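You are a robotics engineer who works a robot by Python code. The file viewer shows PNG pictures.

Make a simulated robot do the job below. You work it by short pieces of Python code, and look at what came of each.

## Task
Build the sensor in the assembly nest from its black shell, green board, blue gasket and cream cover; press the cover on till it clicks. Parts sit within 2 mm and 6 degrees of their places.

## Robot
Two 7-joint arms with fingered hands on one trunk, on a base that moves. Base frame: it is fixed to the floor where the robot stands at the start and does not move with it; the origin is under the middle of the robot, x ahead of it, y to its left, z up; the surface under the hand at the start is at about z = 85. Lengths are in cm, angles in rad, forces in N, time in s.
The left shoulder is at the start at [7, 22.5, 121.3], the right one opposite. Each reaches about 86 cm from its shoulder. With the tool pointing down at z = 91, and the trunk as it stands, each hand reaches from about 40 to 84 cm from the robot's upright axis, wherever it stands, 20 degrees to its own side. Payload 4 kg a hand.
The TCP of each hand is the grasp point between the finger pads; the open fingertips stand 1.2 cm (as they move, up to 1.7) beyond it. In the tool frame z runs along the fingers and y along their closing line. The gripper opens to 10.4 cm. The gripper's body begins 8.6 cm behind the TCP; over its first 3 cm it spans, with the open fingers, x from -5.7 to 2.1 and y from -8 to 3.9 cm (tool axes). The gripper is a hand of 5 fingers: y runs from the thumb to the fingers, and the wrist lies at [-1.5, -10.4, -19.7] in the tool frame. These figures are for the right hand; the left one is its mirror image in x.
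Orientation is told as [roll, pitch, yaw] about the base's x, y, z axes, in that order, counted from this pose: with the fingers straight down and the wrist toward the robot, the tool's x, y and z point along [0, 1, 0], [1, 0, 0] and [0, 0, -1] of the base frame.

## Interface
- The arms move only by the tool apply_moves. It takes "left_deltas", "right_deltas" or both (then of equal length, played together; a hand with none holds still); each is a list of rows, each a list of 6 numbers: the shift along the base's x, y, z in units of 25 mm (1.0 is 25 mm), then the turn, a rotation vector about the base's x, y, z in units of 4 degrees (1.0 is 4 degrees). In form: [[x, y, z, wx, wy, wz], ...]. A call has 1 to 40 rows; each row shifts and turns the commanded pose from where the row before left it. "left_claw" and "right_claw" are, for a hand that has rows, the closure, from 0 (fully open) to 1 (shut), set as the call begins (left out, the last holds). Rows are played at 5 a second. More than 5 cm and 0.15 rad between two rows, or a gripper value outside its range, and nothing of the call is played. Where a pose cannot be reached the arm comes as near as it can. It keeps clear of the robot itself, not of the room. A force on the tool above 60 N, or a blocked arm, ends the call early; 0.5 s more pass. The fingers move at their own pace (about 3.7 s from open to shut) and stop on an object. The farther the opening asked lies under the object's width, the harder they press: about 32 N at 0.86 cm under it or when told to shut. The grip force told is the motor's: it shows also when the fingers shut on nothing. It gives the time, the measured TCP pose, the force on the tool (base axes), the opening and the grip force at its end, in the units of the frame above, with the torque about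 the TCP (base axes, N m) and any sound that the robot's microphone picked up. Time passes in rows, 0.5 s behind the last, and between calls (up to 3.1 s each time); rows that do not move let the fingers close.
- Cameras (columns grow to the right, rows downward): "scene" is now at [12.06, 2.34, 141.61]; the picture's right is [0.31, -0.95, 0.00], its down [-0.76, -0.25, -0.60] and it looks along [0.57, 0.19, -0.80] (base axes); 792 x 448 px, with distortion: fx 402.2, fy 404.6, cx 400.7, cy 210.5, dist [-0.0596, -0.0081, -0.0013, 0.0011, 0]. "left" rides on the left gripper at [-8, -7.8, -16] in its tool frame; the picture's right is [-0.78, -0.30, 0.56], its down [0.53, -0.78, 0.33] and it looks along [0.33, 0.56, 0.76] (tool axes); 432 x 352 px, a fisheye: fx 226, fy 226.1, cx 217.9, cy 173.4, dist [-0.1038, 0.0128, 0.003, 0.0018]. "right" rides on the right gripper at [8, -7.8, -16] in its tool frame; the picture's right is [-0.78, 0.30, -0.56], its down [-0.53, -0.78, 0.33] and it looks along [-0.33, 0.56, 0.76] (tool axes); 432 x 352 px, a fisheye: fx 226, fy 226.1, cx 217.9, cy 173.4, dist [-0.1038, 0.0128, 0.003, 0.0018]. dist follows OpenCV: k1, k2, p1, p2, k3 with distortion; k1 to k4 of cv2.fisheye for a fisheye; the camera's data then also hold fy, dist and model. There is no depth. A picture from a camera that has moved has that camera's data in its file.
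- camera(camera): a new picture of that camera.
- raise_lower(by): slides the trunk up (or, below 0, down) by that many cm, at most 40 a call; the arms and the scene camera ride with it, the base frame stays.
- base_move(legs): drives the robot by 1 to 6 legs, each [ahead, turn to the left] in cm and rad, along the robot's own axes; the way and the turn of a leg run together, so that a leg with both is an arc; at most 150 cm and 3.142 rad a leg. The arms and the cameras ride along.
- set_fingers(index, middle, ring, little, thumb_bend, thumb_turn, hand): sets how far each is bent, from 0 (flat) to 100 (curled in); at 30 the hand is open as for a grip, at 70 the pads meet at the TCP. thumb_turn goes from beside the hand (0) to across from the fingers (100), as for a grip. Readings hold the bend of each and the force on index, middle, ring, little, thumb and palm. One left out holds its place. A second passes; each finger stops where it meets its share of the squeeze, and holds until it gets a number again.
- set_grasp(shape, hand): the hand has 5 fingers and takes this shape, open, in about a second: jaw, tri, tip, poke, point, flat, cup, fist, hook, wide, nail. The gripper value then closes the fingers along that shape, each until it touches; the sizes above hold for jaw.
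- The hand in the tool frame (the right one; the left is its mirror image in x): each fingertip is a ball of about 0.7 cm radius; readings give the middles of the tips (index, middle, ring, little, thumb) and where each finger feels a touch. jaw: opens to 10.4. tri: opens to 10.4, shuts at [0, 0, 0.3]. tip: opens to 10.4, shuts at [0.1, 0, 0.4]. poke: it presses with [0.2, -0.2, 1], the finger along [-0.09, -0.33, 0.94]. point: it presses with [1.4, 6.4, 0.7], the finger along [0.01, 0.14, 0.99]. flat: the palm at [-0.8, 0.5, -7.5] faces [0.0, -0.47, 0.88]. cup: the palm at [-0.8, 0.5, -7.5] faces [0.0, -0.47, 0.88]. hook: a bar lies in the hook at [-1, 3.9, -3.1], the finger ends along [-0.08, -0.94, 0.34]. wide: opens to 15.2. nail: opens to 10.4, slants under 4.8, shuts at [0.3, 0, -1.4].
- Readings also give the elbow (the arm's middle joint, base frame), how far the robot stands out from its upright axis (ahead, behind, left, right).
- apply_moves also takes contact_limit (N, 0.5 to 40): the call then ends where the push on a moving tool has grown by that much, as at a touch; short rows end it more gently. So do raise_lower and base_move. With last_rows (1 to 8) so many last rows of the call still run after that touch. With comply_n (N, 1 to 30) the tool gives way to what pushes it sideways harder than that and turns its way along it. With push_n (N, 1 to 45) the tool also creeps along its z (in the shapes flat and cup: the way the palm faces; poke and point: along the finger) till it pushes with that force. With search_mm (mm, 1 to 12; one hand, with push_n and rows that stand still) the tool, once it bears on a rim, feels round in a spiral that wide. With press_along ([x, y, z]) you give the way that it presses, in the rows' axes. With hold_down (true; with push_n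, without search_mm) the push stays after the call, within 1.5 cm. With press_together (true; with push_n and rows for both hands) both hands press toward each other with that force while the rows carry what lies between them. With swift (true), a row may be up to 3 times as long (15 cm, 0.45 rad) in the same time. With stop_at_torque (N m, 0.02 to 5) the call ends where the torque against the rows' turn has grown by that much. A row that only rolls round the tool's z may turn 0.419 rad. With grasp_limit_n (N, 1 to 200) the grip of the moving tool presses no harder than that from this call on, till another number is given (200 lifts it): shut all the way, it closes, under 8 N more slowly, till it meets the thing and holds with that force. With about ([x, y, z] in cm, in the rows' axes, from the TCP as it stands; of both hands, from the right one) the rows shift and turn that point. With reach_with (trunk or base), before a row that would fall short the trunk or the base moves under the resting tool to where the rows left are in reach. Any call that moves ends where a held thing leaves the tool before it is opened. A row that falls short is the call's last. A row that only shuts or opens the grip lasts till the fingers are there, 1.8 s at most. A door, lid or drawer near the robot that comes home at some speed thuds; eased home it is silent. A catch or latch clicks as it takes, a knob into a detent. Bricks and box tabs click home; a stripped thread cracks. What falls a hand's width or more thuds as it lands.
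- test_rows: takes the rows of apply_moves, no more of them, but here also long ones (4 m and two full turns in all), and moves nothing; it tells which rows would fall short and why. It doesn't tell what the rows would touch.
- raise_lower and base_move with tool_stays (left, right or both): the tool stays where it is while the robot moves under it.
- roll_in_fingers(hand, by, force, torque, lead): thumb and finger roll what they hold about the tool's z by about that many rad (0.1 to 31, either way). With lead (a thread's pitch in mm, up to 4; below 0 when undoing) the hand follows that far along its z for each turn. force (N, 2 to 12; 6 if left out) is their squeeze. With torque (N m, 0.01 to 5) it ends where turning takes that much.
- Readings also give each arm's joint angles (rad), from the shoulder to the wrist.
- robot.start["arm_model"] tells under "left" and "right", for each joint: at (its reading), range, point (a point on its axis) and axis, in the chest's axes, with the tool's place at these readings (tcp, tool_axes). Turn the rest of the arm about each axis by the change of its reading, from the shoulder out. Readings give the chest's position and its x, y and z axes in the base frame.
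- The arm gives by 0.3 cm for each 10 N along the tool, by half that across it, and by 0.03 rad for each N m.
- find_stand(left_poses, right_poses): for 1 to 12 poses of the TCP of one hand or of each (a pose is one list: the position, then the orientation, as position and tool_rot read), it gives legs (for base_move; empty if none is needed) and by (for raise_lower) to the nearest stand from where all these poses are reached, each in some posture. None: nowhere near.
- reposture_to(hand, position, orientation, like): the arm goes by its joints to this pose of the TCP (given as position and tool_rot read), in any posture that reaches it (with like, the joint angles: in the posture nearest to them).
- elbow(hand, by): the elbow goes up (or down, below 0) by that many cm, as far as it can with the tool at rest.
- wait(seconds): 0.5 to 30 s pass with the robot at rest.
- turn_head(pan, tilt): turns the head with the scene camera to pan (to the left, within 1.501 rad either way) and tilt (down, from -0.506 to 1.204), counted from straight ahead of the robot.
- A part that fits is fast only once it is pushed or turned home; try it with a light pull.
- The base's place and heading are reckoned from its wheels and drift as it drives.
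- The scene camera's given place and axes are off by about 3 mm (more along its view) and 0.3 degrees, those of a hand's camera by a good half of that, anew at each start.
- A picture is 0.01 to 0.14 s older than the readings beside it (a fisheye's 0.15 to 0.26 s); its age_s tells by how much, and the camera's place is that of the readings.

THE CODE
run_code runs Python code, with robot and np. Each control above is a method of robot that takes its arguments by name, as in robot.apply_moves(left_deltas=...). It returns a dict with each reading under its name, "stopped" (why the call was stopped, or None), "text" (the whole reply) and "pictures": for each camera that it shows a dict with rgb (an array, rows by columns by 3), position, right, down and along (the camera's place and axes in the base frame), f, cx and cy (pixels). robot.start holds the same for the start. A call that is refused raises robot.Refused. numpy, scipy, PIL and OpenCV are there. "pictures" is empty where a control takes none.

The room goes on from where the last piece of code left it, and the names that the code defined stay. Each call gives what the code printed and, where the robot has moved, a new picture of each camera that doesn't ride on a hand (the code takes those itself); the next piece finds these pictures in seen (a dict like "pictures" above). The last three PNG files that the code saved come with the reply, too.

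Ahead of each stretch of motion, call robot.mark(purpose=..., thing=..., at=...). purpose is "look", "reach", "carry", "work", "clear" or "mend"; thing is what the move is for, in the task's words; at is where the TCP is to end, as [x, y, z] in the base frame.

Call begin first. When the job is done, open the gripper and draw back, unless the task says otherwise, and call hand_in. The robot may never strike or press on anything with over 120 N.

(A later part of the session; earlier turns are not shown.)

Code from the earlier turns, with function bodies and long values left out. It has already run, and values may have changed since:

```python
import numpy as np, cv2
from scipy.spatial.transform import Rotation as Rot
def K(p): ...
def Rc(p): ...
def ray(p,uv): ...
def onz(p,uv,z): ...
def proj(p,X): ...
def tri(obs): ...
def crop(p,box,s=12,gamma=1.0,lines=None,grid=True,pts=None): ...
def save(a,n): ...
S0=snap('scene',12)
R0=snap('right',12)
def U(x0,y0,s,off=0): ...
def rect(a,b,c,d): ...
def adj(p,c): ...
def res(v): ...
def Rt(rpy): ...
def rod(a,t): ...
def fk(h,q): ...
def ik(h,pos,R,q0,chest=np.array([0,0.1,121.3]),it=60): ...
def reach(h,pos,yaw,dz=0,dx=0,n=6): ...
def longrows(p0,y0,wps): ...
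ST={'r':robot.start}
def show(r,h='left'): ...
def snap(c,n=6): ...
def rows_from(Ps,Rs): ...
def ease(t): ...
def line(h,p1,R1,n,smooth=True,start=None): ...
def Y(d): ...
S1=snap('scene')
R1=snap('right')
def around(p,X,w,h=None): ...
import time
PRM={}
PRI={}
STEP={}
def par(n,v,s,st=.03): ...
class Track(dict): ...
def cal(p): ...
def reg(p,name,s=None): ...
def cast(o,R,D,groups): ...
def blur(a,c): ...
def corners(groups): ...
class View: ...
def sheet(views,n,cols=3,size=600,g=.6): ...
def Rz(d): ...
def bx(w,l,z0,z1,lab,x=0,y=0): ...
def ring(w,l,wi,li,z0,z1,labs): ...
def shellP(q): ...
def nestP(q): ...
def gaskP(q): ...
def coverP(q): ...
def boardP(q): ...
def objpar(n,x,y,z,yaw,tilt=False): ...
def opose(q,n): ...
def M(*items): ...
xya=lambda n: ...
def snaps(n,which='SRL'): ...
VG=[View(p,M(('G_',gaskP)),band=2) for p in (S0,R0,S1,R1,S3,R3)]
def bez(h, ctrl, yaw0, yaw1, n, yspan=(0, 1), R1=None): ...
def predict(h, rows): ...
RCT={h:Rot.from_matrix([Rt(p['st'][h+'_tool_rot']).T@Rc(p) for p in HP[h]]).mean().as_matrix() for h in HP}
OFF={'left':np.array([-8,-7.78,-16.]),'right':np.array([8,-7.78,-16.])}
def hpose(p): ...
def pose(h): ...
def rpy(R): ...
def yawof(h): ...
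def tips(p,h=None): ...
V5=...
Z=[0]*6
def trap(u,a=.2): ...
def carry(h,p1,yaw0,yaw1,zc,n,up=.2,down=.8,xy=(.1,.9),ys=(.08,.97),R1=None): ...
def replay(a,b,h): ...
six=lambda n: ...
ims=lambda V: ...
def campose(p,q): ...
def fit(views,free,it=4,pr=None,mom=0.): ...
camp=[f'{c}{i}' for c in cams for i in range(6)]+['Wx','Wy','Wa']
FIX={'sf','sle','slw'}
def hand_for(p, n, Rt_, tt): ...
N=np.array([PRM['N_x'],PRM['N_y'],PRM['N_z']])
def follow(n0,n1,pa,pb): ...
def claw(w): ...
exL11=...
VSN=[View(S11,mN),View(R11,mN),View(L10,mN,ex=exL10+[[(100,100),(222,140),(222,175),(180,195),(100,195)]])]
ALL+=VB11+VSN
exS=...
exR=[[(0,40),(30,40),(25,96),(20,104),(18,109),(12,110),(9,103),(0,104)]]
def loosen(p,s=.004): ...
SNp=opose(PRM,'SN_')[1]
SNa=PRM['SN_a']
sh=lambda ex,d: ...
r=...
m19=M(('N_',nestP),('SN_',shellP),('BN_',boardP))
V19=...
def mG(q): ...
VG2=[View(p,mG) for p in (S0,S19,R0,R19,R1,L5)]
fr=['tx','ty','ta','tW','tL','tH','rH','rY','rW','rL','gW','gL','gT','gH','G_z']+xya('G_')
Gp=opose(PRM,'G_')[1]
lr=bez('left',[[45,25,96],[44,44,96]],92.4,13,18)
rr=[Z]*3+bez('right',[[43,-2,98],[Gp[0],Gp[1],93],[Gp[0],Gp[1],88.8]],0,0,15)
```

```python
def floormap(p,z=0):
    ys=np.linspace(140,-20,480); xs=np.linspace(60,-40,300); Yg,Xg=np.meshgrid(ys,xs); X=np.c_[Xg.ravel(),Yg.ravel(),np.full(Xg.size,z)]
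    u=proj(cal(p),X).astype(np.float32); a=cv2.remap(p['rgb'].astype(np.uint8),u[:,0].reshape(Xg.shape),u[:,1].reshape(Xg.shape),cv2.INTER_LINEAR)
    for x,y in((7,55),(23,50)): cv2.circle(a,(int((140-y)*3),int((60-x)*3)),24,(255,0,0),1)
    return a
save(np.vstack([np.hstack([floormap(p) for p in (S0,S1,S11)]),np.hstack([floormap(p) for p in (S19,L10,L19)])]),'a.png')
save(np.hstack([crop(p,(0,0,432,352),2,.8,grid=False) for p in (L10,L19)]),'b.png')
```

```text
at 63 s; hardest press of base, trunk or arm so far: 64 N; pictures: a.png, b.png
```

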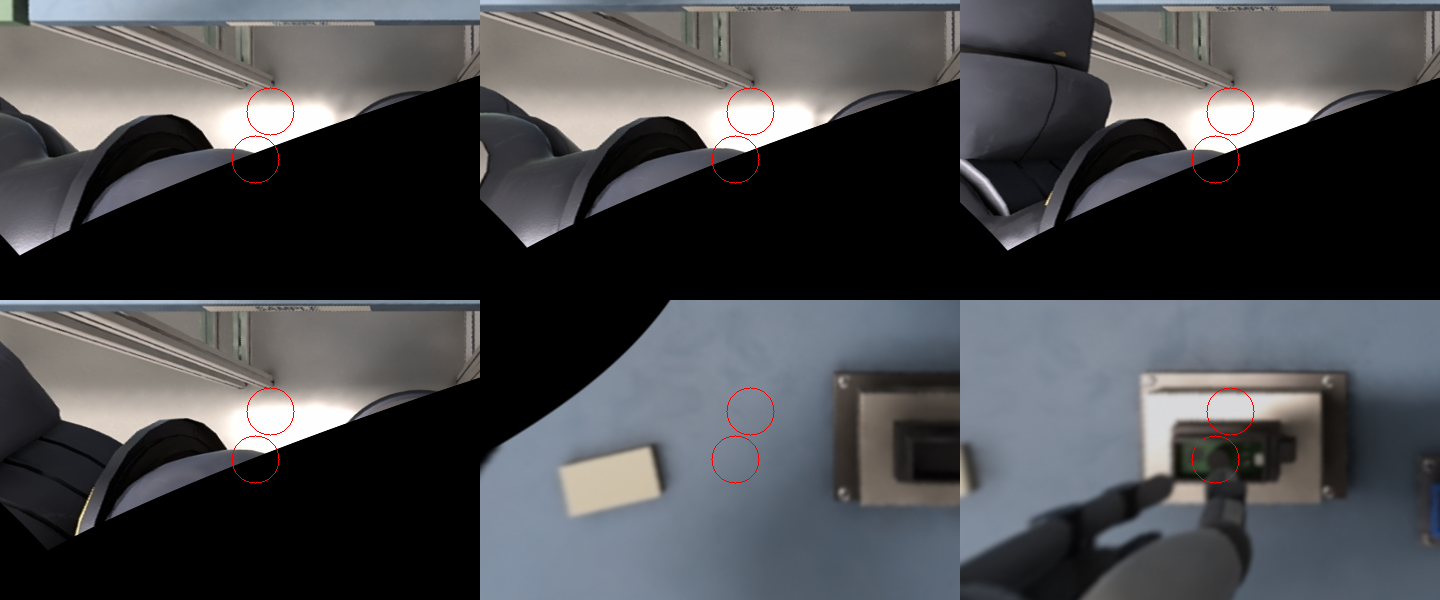

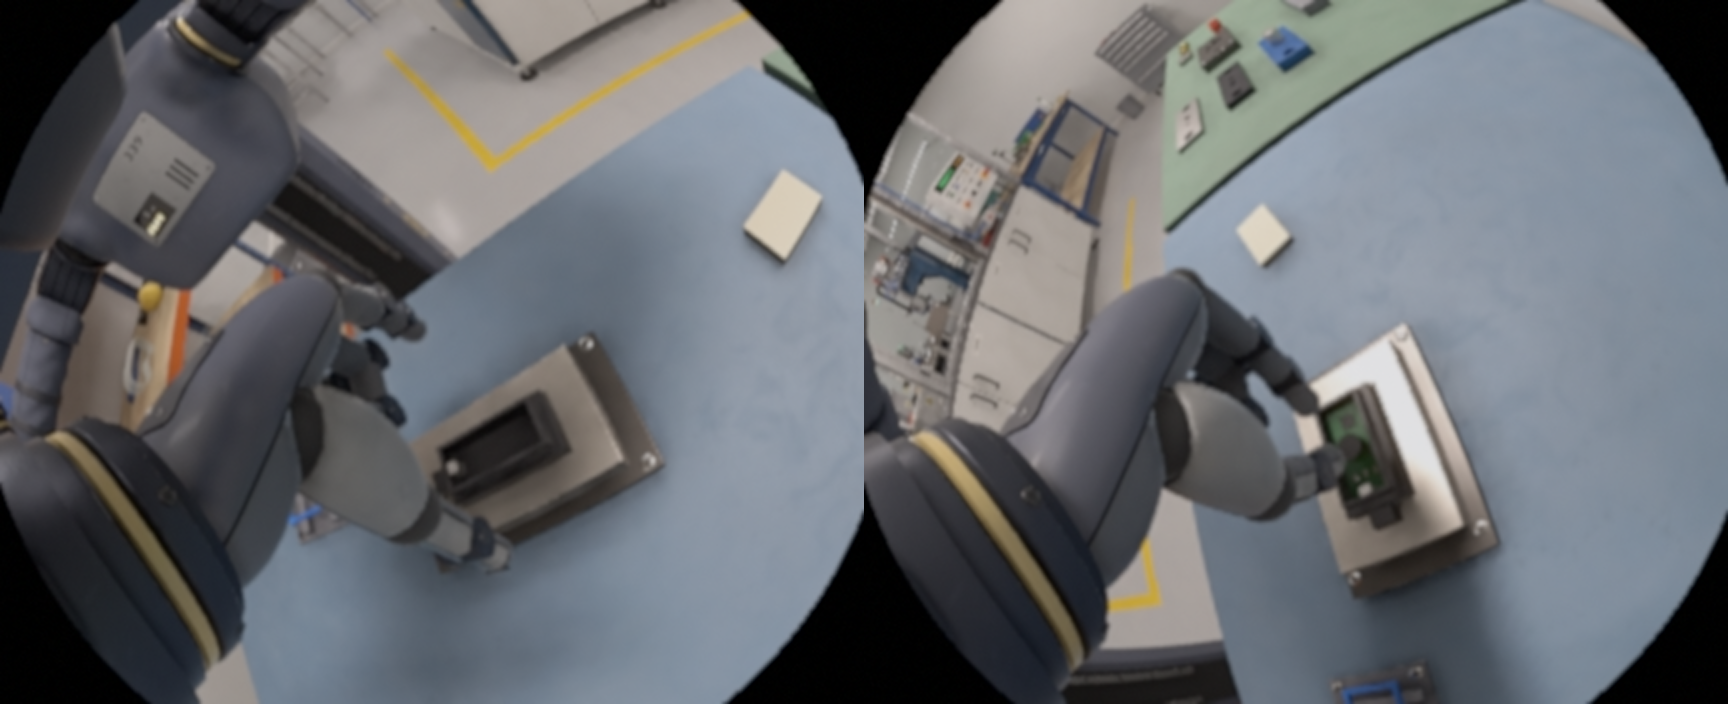

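```python
robot.mark(purpose='reach',thing='blue gasket',at=[float(Gp[0]),float(Gp[1]),86.7])
r=robot.set_grasp(shape='tip',hand='right'); ST['r']=r
r=robot.apply_moves(left_deltas=lr+[Z],right_deltas=rr+[Z],left_claw=claw(5.0),right_claw=claw(4.9)); show(r,'right'); show(r); print(r['left_elbow'],r['right_elbow'])
snaps(20); print(hpose(R20)[0],rpy(hpose(R20)[1]))
save(np.hstack([crop(p,(0,0,432,352),2,.8,grid=False) for p in (L20,R20)]),'b.png')
sheet([View(R20,mG),View(R20,m19,roi=M(('SN_',shellP))),View(L20,M(('C_',coverP))),View(S20,mG),View(S20,m19,roi=M(('SN_',shellP))),View(L20,m19,roi=M(('SN_',shellP)))],'a.png',g=.6)
```

```text
t 67.8 stop: None
   position [40.43, 0.68, 88.84]
   tool_rot [0.005, 0.001, 0.003]
   ft_force [-0.1, 0.6, 0.3]
   torque [0.0, -0.02, -0.03]
   gripper_width 4.75
   gripper_force 0.1
   finger forces [0.0, 0.0, 0.1, 0.1, 0.0, 0.0]
   fingertips [[-0.02, 3.23, 0.37], [-0.99, -0.45, -4.69], [-2.5, -0.62, -5.55], [-3.55, -0.8, -6.25], [-0.04, -3.22, 0.29]]
   joint angles [1.543, 0.319, -1.644, 2.248, 0.89, -1.745, 1.901]
  + left joints allow a turn about the tool's z of [3.491, -2.269]
  + right joints allow a turn about the tool's z of [1.222, -4.538]
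  + hardest press of base, trunk or arm so far 64 N
  + stops so far 1
   chest [0.01, 0.04, 111.38]
t 67.8 stop: None
   position [43.86, 44.01, 95.7]
   tool_rot [-0.002, 0.003, 0.222]
   ft_force [0.2, 0.1, 0.1]
   torque [-0.01, 0.03, 0.04]
   gripper_width 4.9
   gripper_force 0.1
   finger forces [0.1, 0.0, 0.1, 0.0, 0.0, 0.1]
   fingertips [[-0.02, 3.21, 0.36], [0.81, -0.43, -4.71], [2.38, -0.66, -5.59], [3.67, -0.85, -6.21], [0.06, -3.35, 0.32]]
   joint angles [2.283, 1.684, -2.086, 2.154, 1.199, -1.281, 0.726]
  + left joints allow a turn about the tool's z of [3.491, -2.269]
  + right joints allow a turn about the tool's z of [1.222, -4.538]
  + hardest press of base, trunk or arm so far 64 N
  + stops so far 1
   chest [0.01, 0.04, 111.38]
[5.92, 55.44, 109.07] [38.99, -30.82, 110.25]
[40.358  0.766 88.776] [ 0.35  -0.034  0.206]
at 68 s; hardest press of base, trunk or arm so far: 64 N; pictures: scene, b.png, a.png
```

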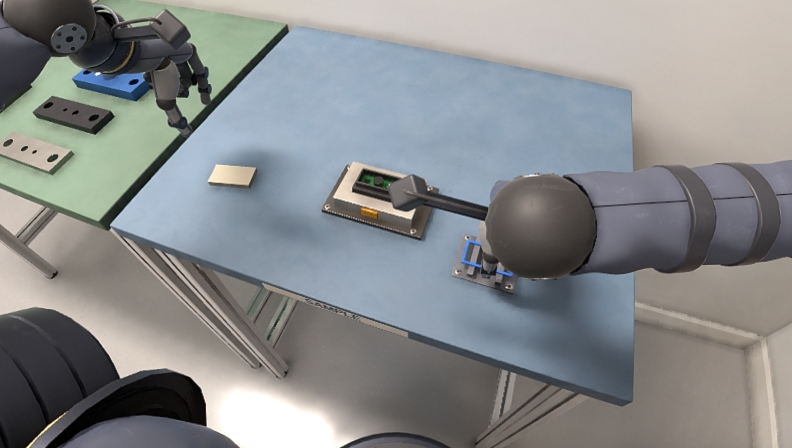

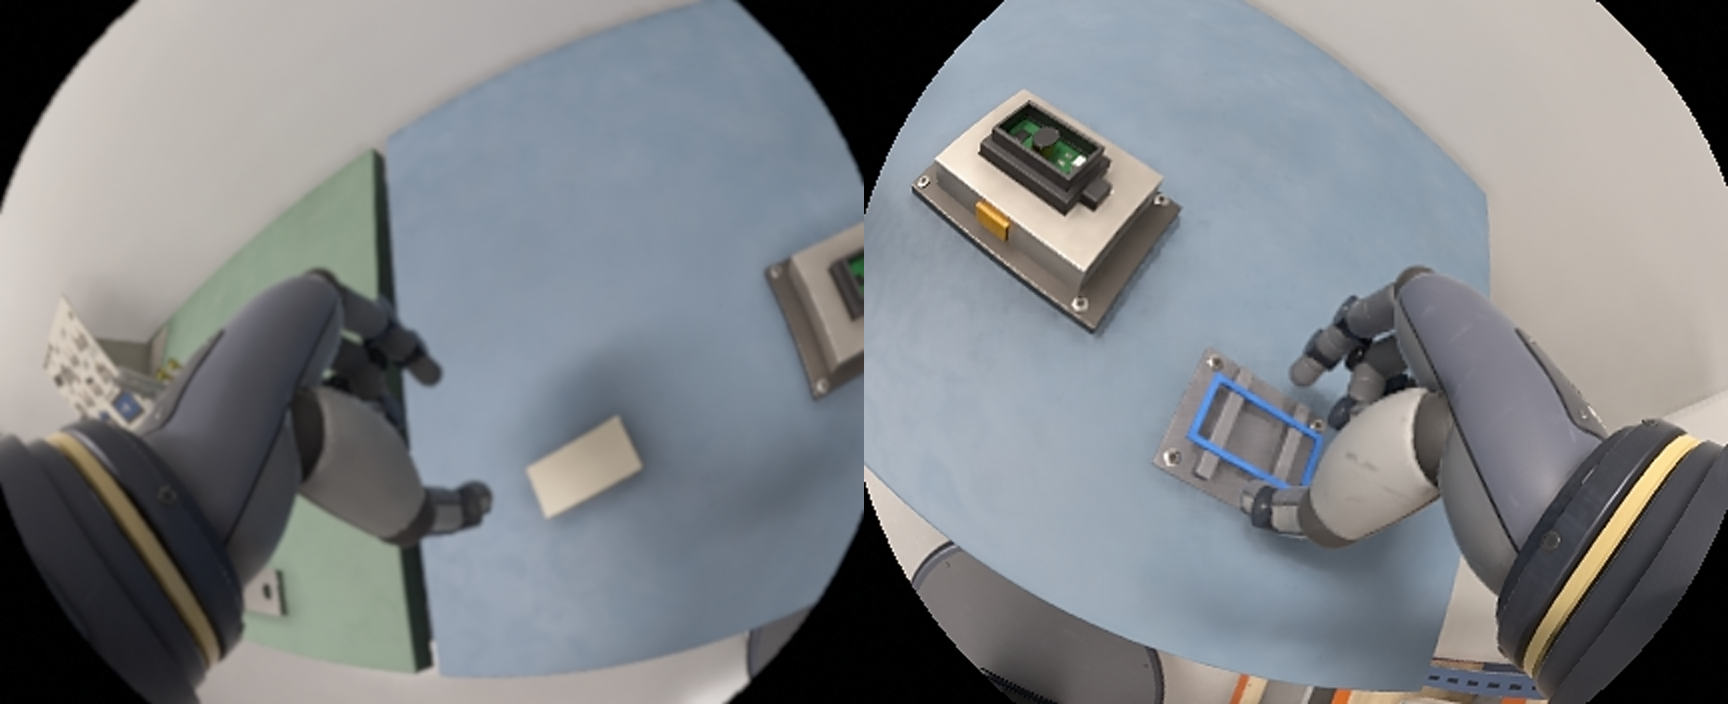

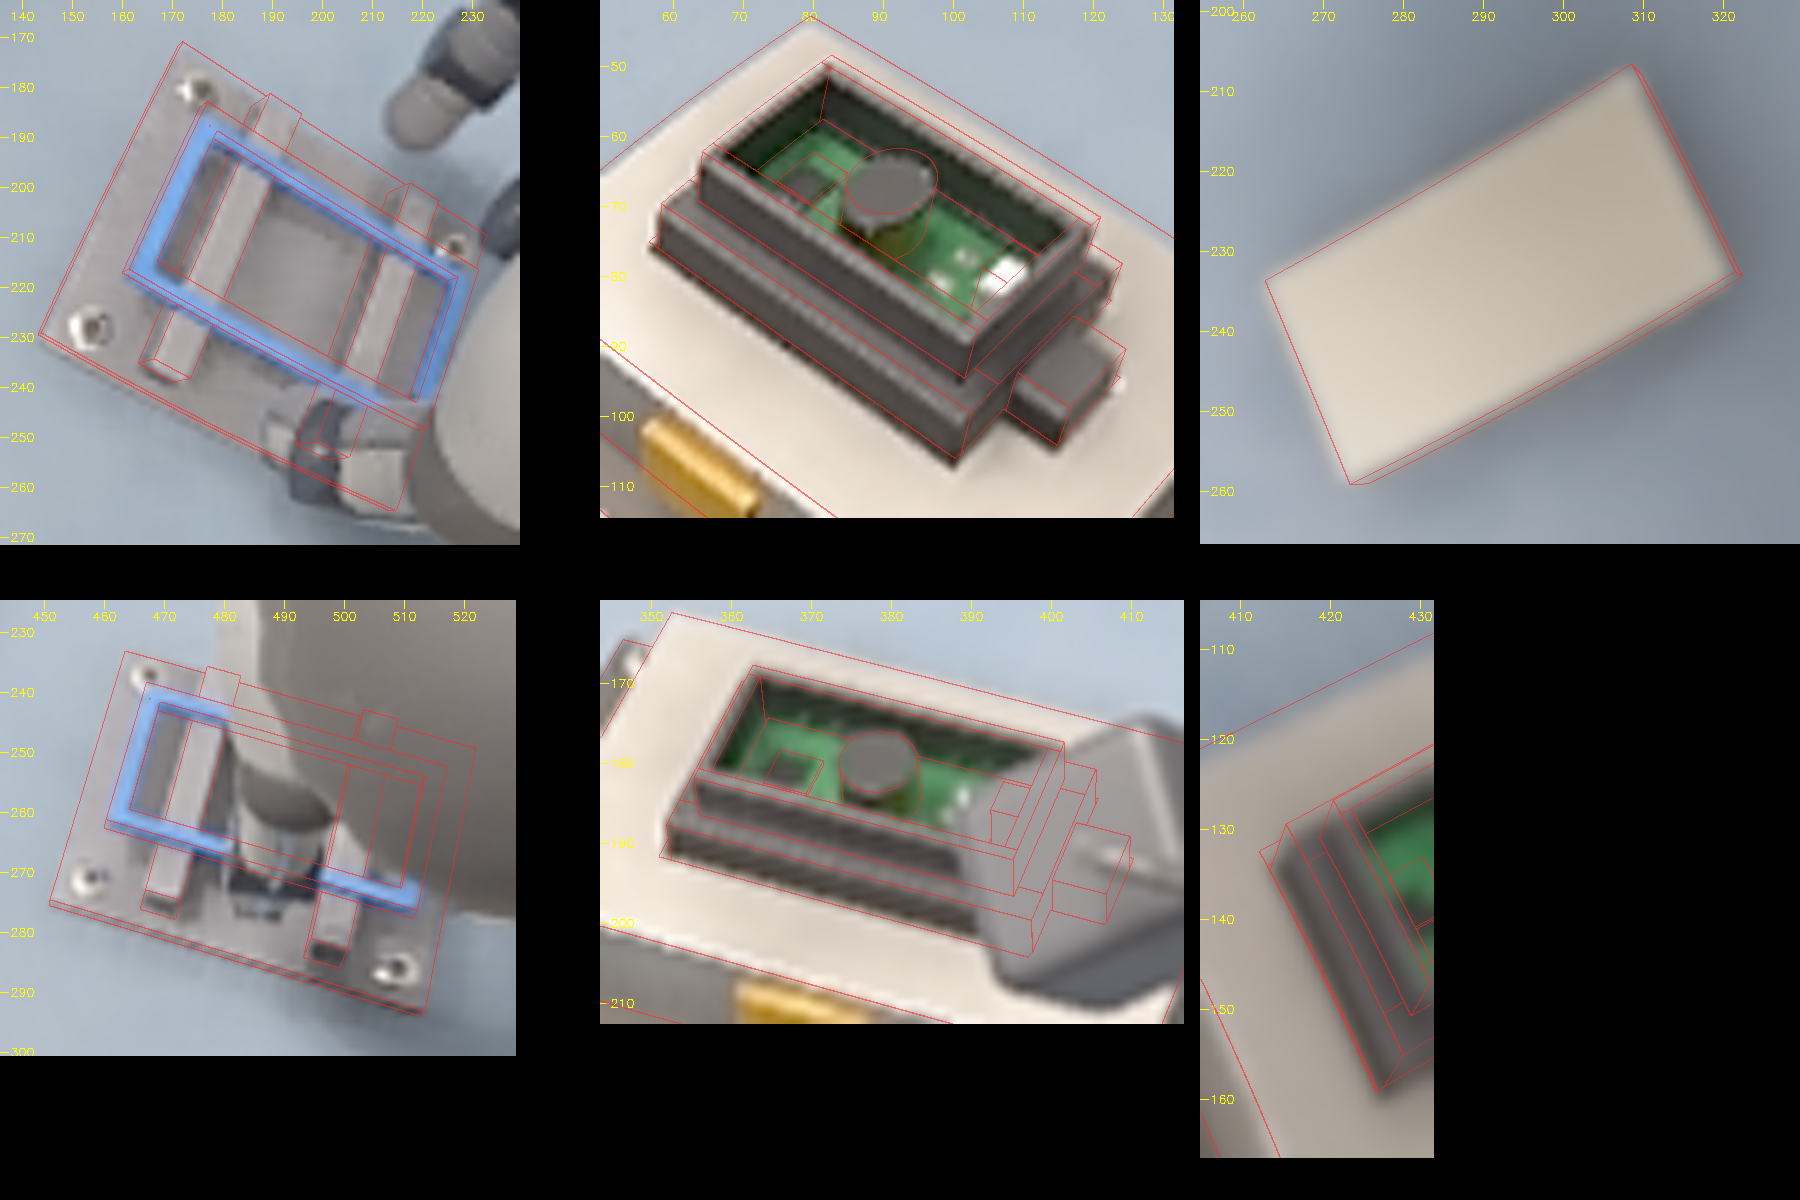

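```python
def campose(p,q,mount=True):
    R=Rc(p); o=np.array(p['position'],float)
    if 'id' in p and p['id']+'_x' in q: o=o+[q[p['id']+k] for k in('_x','_y','_z')]
    if mount:
        c=np.array([q[f"{p['cam']}{i}"] for i in range(6)]); o=o+R@c[:3]; R=R@Rot.from_rotvec(c[3:]).as_matrix()
    if 'id' in p:
        R=R@Rot.from_rotvec([q[p['id']+'_a'],q[p['id']+'_b'],0]).as_matrix()
        if int(p['id'][2:])<4:
            Wr=Rot.from_rotvec([0,0,q['Wa']]).as_matrix(); o=Wr@o+[q['Wx'],q['Wy'],0]; R=Wr@R
    return o,R
def reg(p,name):
    p['id']=name; old=[PRM.get(name+k,0) for k in('_a','_b')]
    for k in('_a','_b'): par(name+k,0,.0004 if p['cam']=='scene' else .001,.0008)
    for k in('_x','_y','_z'): par(name+k,0,.03 if p['cam']=='scene' else .1)
    PRM[name+'_a'],PRM[name+'_b']=old
    return p
ims=lambda V:sorted({v.p['id']+k for v in V for k in('_a','_b','_x','_y','_z')})
for n in range(21):
    for k in 'SRL': reg(globals()[k+str(n)],'i'+k+str(n))
exR20=[[(186,241),(200,239),(219,240),(222,225),(229,214),(229,200),(240,190),(260,190),(260,280),(186,280)],(220,184,11)]
exS20=[[(479,200),(479,277),(497,279),(498,266),(512,272),(540,285),(540,200)]]
exS20n=[[(386,183),(398,174),(412,170),(430,180),(460,190),(460,225),(410,215),(390,212)]]
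V20=[View(R20,mG,ex=exR20),View(R20,m19),View(S20,mG,ex=exS20),View(S20,m19,ex=exS20n),View(L20,M(('C_',coverP))),View(L20,m19),View(S20,M(('C_',coverP)))]
for k in 'xyza': PRM['SM_'+k]=PRM['SN_'+k]; PRI['SM_'+k]=PRI['SN_'+k]; STEP['SM_'+k]=STEP['SN_'+k]
PRM['SM_x'],PRM['SM_y'],PRM['SM_a']=45.549,17.76,179.3
def mM(q): return [(*opose(q,'N_'),nestP(q)),(Rz(q['SM_a']),np.array([q['SM_x'],q['SM_y'],q['SN_z']]),shellP(q))]
for v in VSN: v.model=mM
PRM['sf']=1.0;PRM['sle']=.99
ALL=[v for v in ALL if v not in VG and v not in (V5[1],V5[4])]+VG2+V19+V20
for v in ALL:
    q=Track(PRM); v.model(q); campose(v.p,q); v.names=sorted(q.used)
prs=camp+['zt','N_z','SN_z','sH','sh','gW','gL','gT','gH','G_z','tH','rH','cH','cW','cL','bC']+xya('N_')+xya('SN_')+six('BN_')+xya('G_')+xya('C_')+ims(V20[:1])
t=time.time(); fit(ALL,[k for k in PRM if k not in FIX],12,pr=prs,mom=.7); print(time.time()-t)
def hvis(p):
    o,R=campose(p,PRM,False); R=R@RCT[p['cam']].T; return o-R@OFF[p['cam']],R
def tipsv(p):
    t,R=hvis(p); return t+np.array(p['st'][p['cam']+'_fingertips'])@R.T
print(hvis(R20)[0],rpy(hvis(R20)[1]),tipsv(R20)[[0,4]])
save(np.hstack([crop(cal(p),around(p,Gp+[0,0,1.5],w),s_,.7,pts=tipsv(R20)[[0,4]]) for p,w,s_ in ((S20,66,12),(R20,99,8))]),'c.png')
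sheet([V20[0],View(R20,m19,roi=M(('SN_',shellP)))],'a.png',cols=2,size=900)
```

```text
scene0=-0.264(0.006), scene1=0.036(0.006), scene2=0.462(0.007), scene3=-0.0013(0.000), scene4=-0.0050(0.000), scene5=-0.0021(0.000), right0=0.170(0.006), right1=0.002(0.006), right2=0.201(0.006), right3=-0.0004(0.000), right4=0.0005(0.000), right5=-0.0004(0.000), left0=-0.030(0.008), left1=0.059(0.008), left2=-0.027(0.008), left3=-0.0015(0.000), left4=0.0023(0.000), left5=-0.0003(0.000), sH=1.236(0.012), sh=2.204(0.009), gW=3.646(0.010), gL=6.654(0.012), gT=0.396(0.007), gH=0.327(0.019), cW=3.632(0.009), cL=6.634(0.009), cH=0.857(0.012), bC=1.140(0.020), zt=85.011(0.013), N_x=45.526(0.011), N_y=17.759(0.011), N_a=0.141(0.023), N_z=87.937(0.011), G_x=40.551(0.013), G_y=0.796(0.012), G_a=0.075(0.115), G_z=86.191(0.019), C_x=42.388(0.014), C_y=40.818(0.014), C_a=12.655(0.087), Wx=-0.015(0.020), Wy=0.014(0.020), Wa=-0.0005(0.000), SN_x=45.486(0.013), SN_y=17.691(0.013), SN_a=180.252(0.115), SN_z=87.576(0.014), BN_x=45.481(0.035), BN_y=17.662(0.034), BN_a=177.852(1.201), BN_z=88.578(0.040), BN_r=2.331(0.960), BN_p=0.076(1.394), tH=0.219(0.029), rH=1.069(0.027), iR20_a=0.0015(0.000), iR20_b=0.0006(0.000), iR20_x=0.063(0.013), iR20_y=0.041(0.013), iR20_z=0.084(0.015) | last step 0.54
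197.70570397377014
[40.451  0.812 88.872] [ 0.348 -0.121  0.243] [[43.681  0.808 88.509]
 [37.231  0.76  88.575]]
at 68 s; hardest press of base, trunk or arm so far: 64 N; pictures: c.png, a.png
```

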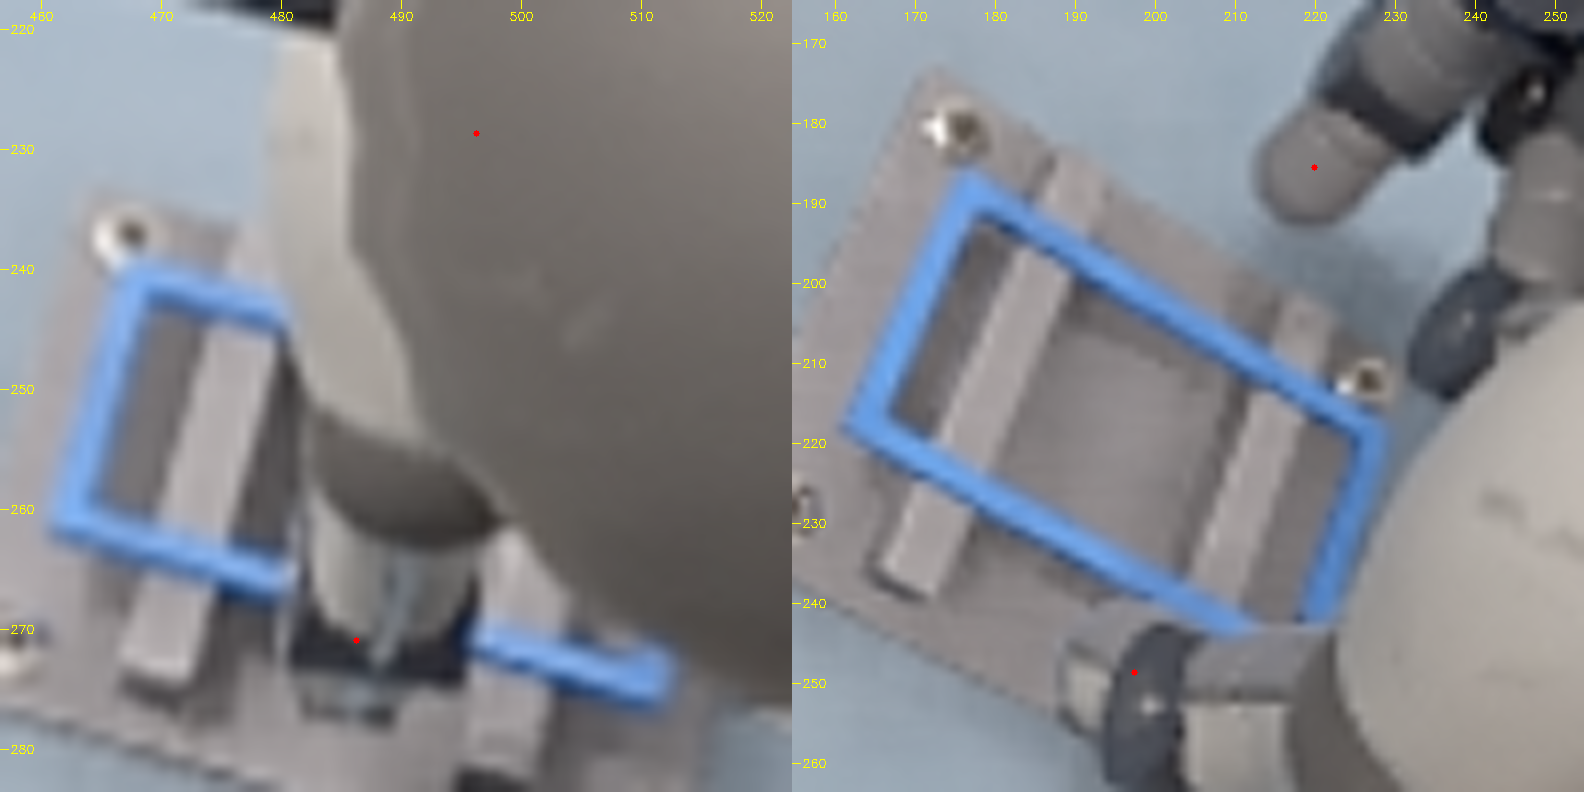

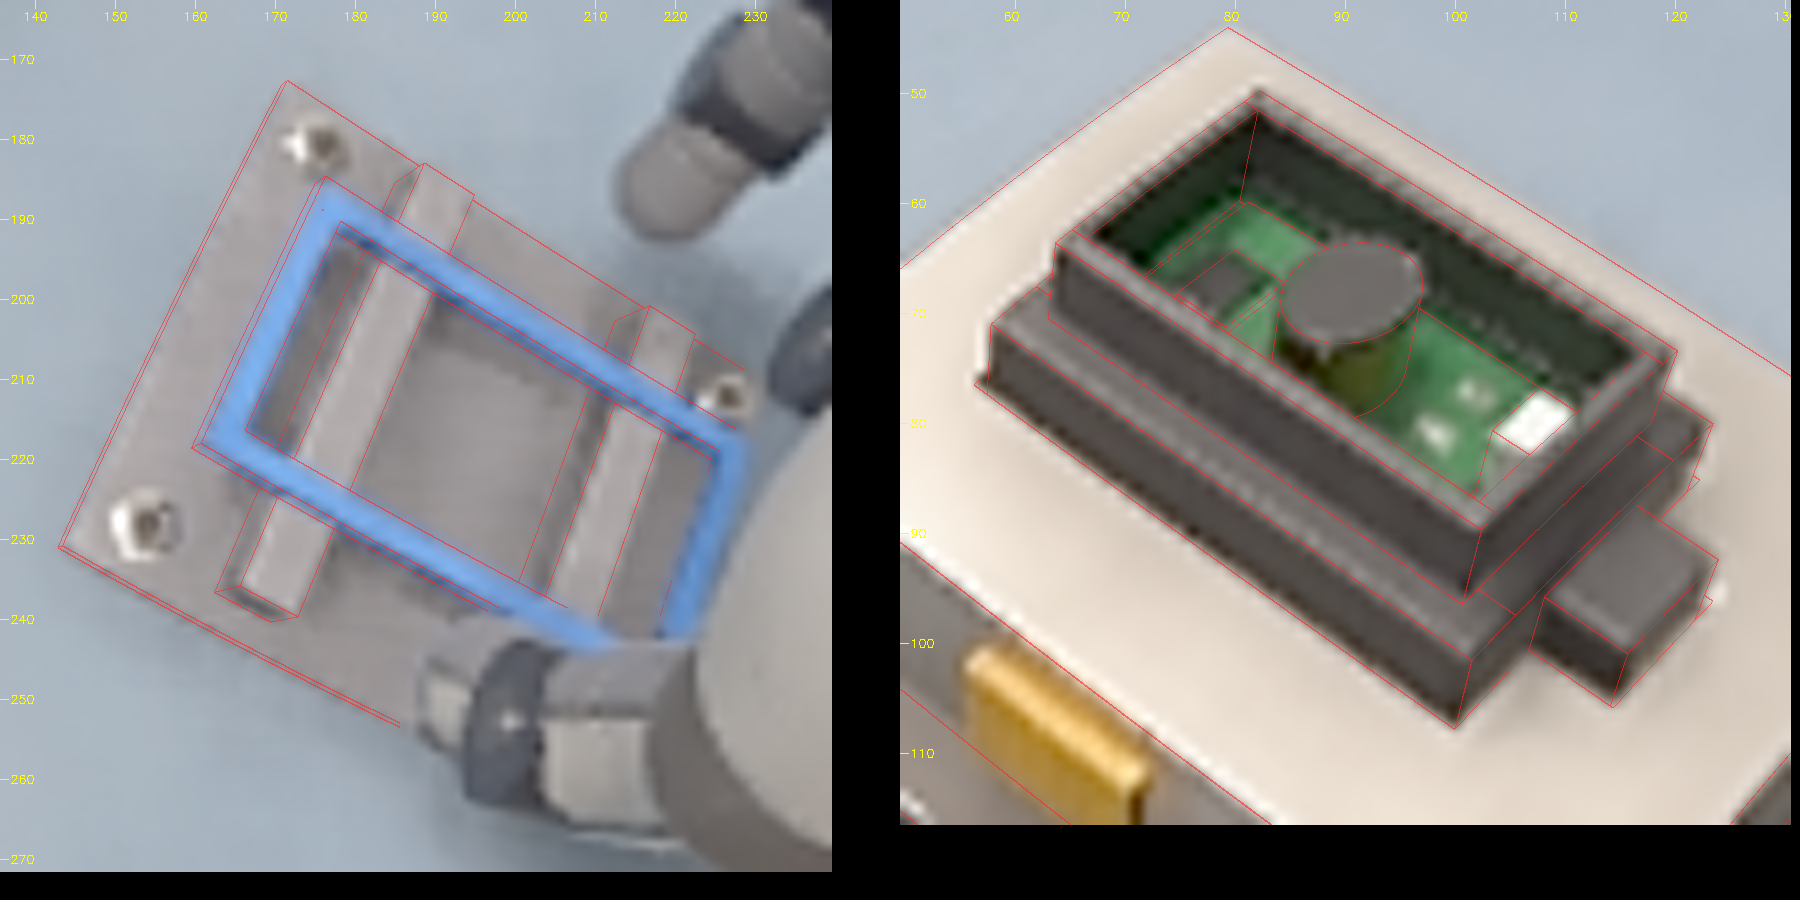

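```python
def rel(d,n,w=(0,0,0),smooth=True):
    ts=np.linspace(0,1,n+1); ts=ease(ts) if smooth else ts
    return [list(np.array(d)*k/2.5)+list(np.array(w)*k/4) for k in np.diff(ts)]
r=robot.apply_moves(right_deltas=rel([.1,0,-2.19],5,(-.3,0,-.15)),contact_limit=3); show(r,'right')
snaps(21)
V21=[View(R21,mG,ex=exR20),View(R21,m19)]; fit(V21,ims(V21),12,pr=ims(V21),mom=.6); print(hvis(R21)[0],rpy(hvis(R21)[1]),tipsv(R21)[[0,4]])
sheet([V21[0],View(S21,mG)],'a.png',cols=2,size=800)
```

```text
t 69.2 stop: None
   position [40.52, 0.66, 86.81]
   tool_rot [-0.003, -0.002, -0.005]
   ft_force [-0.1, -0.2, 0.8]
   torque [0.0, -0.03, 0.02]
   gripper_width 4.75
   gripper_force 0.0
   finger forces [0.0, 0.0, 0.0, 0.0, 0.1, 0.1]
   fingertips [[-0.02, 3.23, 0.37], [-0.99, -0.45, -4.69], [-2.5, -0.62, -5.55], [-3.55, -0.8, -6.25], [-0.04, -3.22, 0.29]]
   joint angles [1.52, 0.305, -1.702, 2.231, 0.84, -1.728, 1.927]
  + right joints allow a turn about the tool's z of [1.222, -4.538]
  + hardest press of base, trunk or arm so far 64 N
  + stops so far 1
   chest [0.02, 0.05, 111.34]
iR21_a=-0.0001(0.000), iR21_b=-0.0001(0.000), iR21_x=0.117(0.004), iR21_y=0.061(0.006), iR21_z=0.184(0.007) | last step 0.13
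[40.523  0.835 86.84 ] [-0.243 -0.16  -0.203] [[43.754  0.802 86.479]
 [37.303  0.805 86.541]]
at 69 s; hardest press of base, trunk or arm so far: 64 N; pictures: scene, a.png
```

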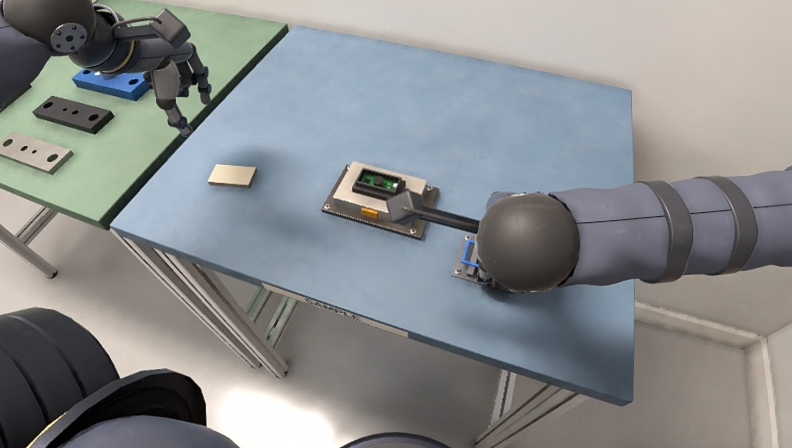

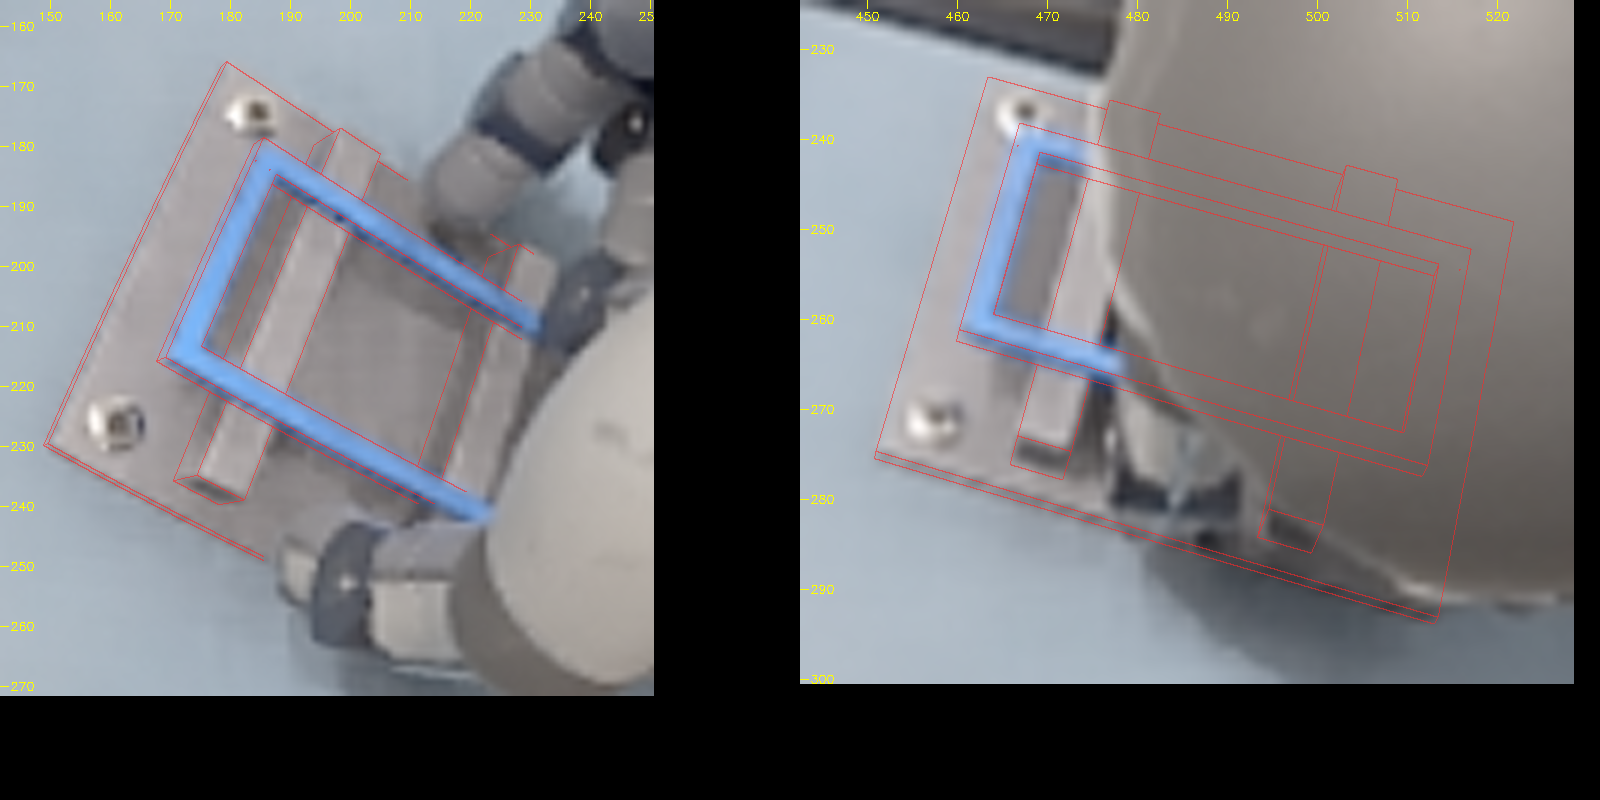

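```python
r=robot.apply_moves(right_deltas=rel([.02,-.02,-.13],1)+[Z]*6,right_claw=1.0,grasp_limit_n=4); show(r,'right')
snaps(22)
exR22=[[(188,236),(200,234),(219,236),(222,225),(227,214),(227,198),(240,190),(260,190),(260,280),(188,280)],(217,188,10),(224,180,10)]
V22=[View(R22,mG,ex=exR22),View(R22,m19)]; fit(V22,ims(V22),12,pr=ims(V22),mom=.6); print(hvis(R22)[0],rpy(hvis(R22)[1]),tipsv(R22)[[0,4]])
sheet([V22[0],View(S22,mG)],'a.png',cols=2,size=800)
```

```text
t 70.9 stop: None
   position [40.42, 0.69, 86.54]
   tool_rot [-0.003, -0.002, -0.005]
   ft_force [0.2, -0.9, 0.1]
   torque [0.0, 0.0, -0.02]
   gripper_width 3.1
   gripper_force 4.2
   finger forces [3.2, 0.0, 0.1, 0.0, 3.7, 0.1]
   fingertips [[0.09, 2.45, 0.34], [-0.83, -0.51, -5.29], [-2.54, -0.72, -6.11], [-3.64, -0.8, -6.69], [0.01, -2.33, 0.33]]
   joint angles [1.518, 0.307, -1.705, 2.231, 0.836, -1.726, 1.925]
  + left_mean force [-0.07, -0.13, 0.12]
  + right_mean force [-0.14, -0.14, 0.01]
  + right_touch [[0.05, 1.87, 0.15], None, None, None, [0.06, -1.68, 0.3]]
  + right joints allow a turn about the tool's z of [1.222, -4.538]
  + hardest press of base, trunk or arm so far 64 N
  + stops so far 1
   chest [0.01, 0.04, 111.34]
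iR22_a=-0.0012(0.000), iR22_b=0.0003(0.000), iR22_x=0.031(0.005), iR22_y=0.070(0.007), iR22_z=-0.010(0.008) | last step 0.04
[40.548  0.792 86.604] [-0.21  -0.032 -0.293] [[42.999  0.868 86.265]
 [38.219  0.813 86.272]]
at 71 s; hardest press of base, trunk or arm so far: 64 N; pictures: scene, a.png
```

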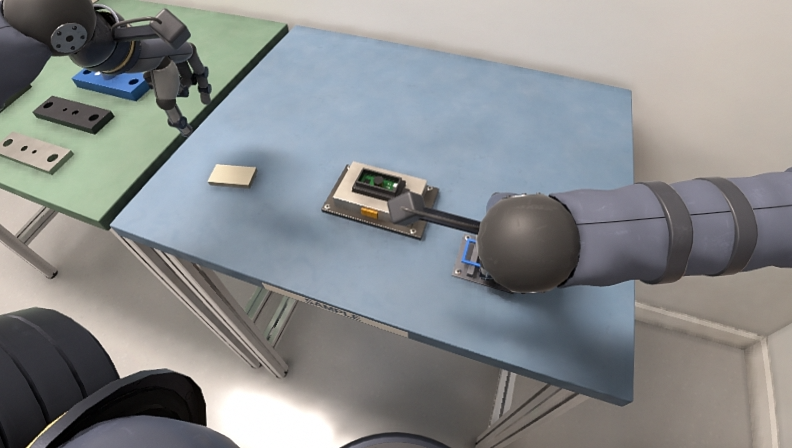

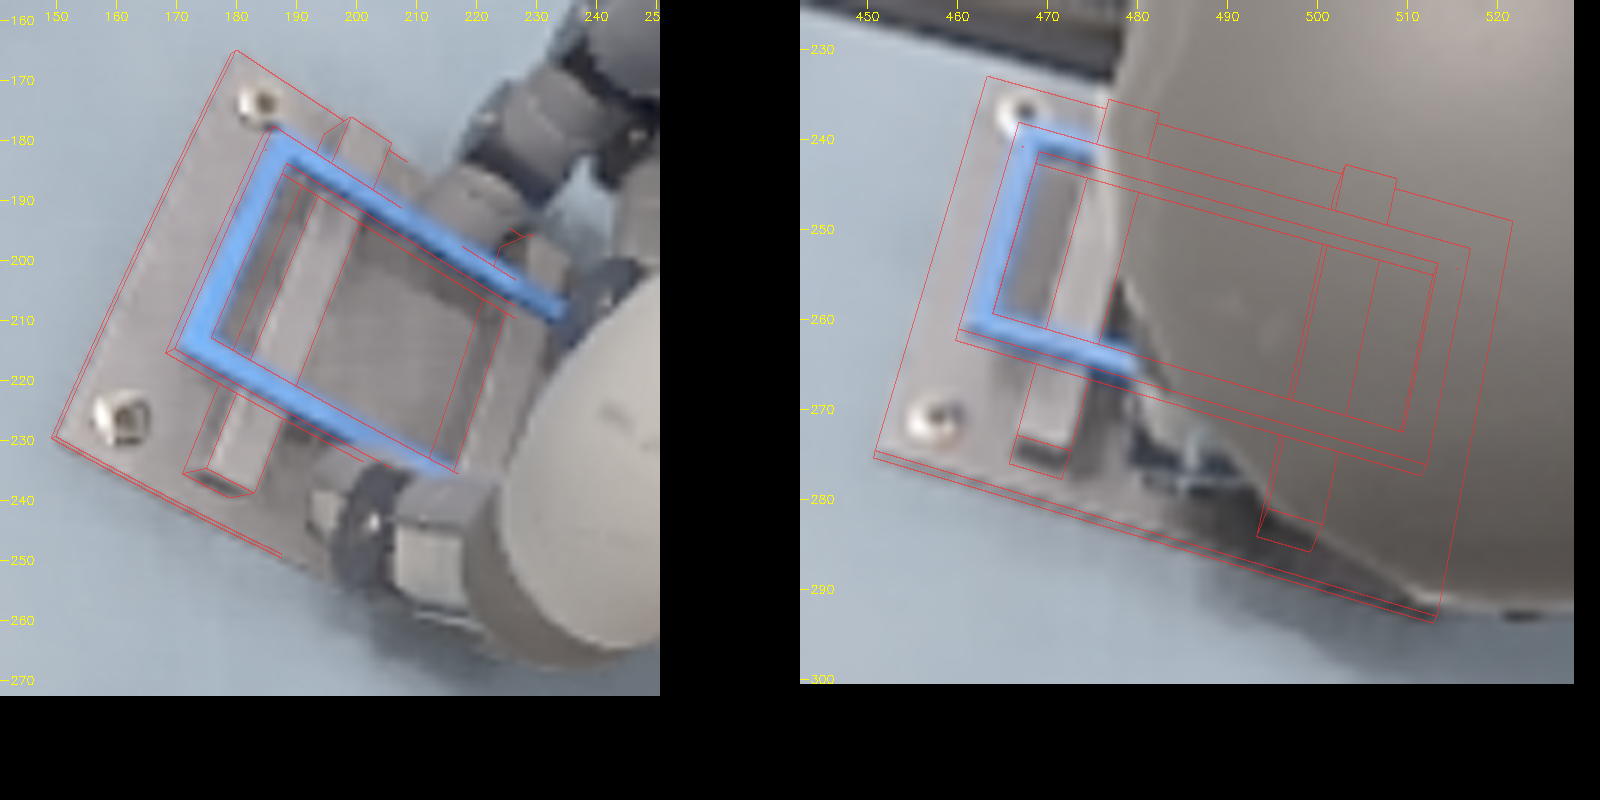

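```python
SNp=opose(PRM,'SN_')[1]; SNa=PRM['SN_a']
robot.mark(purpose='carry',thing='blue gasket',at=[float(SNp[0]),float(SNp[1]),89.25])
off=hpose(R22)[0]-hvis(R22)[0]
rr=carry('right',np.array([SNp[0]-.05,SNp[1],90.7])+off,0,0,92.0,20,up=.35,down=.75,xy=(.17,.88))
print(predict('right',rr)[::3]); tr=robot.test_rows(right_deltas=rr)['text']; print(tr)
assert tr.startswith('every')
r=robot.apply_moves(right_deltas=rr+[Z]*2); show(r,'right'); print(r['right_elbow'])
snaps(23); follow('G_','G23_',R22,R23)
m23=M(('N_',nestP),('SN_',shellP),('BN_',boardP),('G23_',gaskP))
sheet([View(p,m23,roi=M(('SN_',shellP),('G23_',gaskP))) for p in (S23,R23,L23)],'a.png',g=.6,size=640)
save(crop(R23,(140,150,270,280),9,.7),'b.png')
```

```text
[[ 39.072 -30.243 109.511  -1.72    0.   ]
 [ 39.122 -30.256 111.19   -1.749   0.001]
 [ 39.608 -27.771 112.373  -1.764   0.   ]
 [ 40.028 -23.216 112.371  -1.744   0.   ]
 [ 39.793 -18.465 112.364  -1.709   0.   ]
 [ 39.229 -15.197 112.274  -1.676   0.001]
 [ 39.106 -14.629 111.732  -1.658   0.   ]]
every row is in reach
right fingertips at the last pose, as now bent (base frame): [[47.9, 17.6, 90.3], [45.1, 16.7, 96.0], [44.8, 15.1, 96.8], [44.7, 14.0, 97.4], [43.2, 17.6, 90.4]]
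t 71.9 stop: stopped in row 4 (right hand): the held thing left the tool; the commanded pose is now the measured one
   position [40.42, 0.65, 89.04]
   tool_rot [-0.003, -0.002, -0.005]
   ft_force [-1.1, 1.7, 0.1]
   torque [-0.02, 0.01, -0.03]
   gripper_width 1.16
   gripper_force 0.0
   finger forces [0.1, 0.1, 0.1, 0.0, 0.0, 0.0]
   fingertips [[0.1, 1.43, 0.4], [-0.97, -0.38, -4.71], [-2.47, -0.67, -5.5], [-3.65, -0.77, -6.21], [0.03, -1.19, 0.32]]
   joint angles [1.552, 0.311, -1.648, 2.241, 0.901, -1.754, 1.906]
  + right joints allow a turn about the tool's z of [1.222, -4.538]
  + hardest press of base, trunk or arm so far 64 N
  + stops so far 1
  + stopped in row 4 (right hand) the held thing left the tool; the commanded pose is now the measured one
   chest [0.0, 0.04, 111.34]
[39.19, -30.32, 110.27]
expected [40.49   0.861 88.619] [ 0.055 -0.036  0.139]
at 73 s; hardest press of base, trunk or arm so far: 64 N; pictures: scene, a.png, b.png
```

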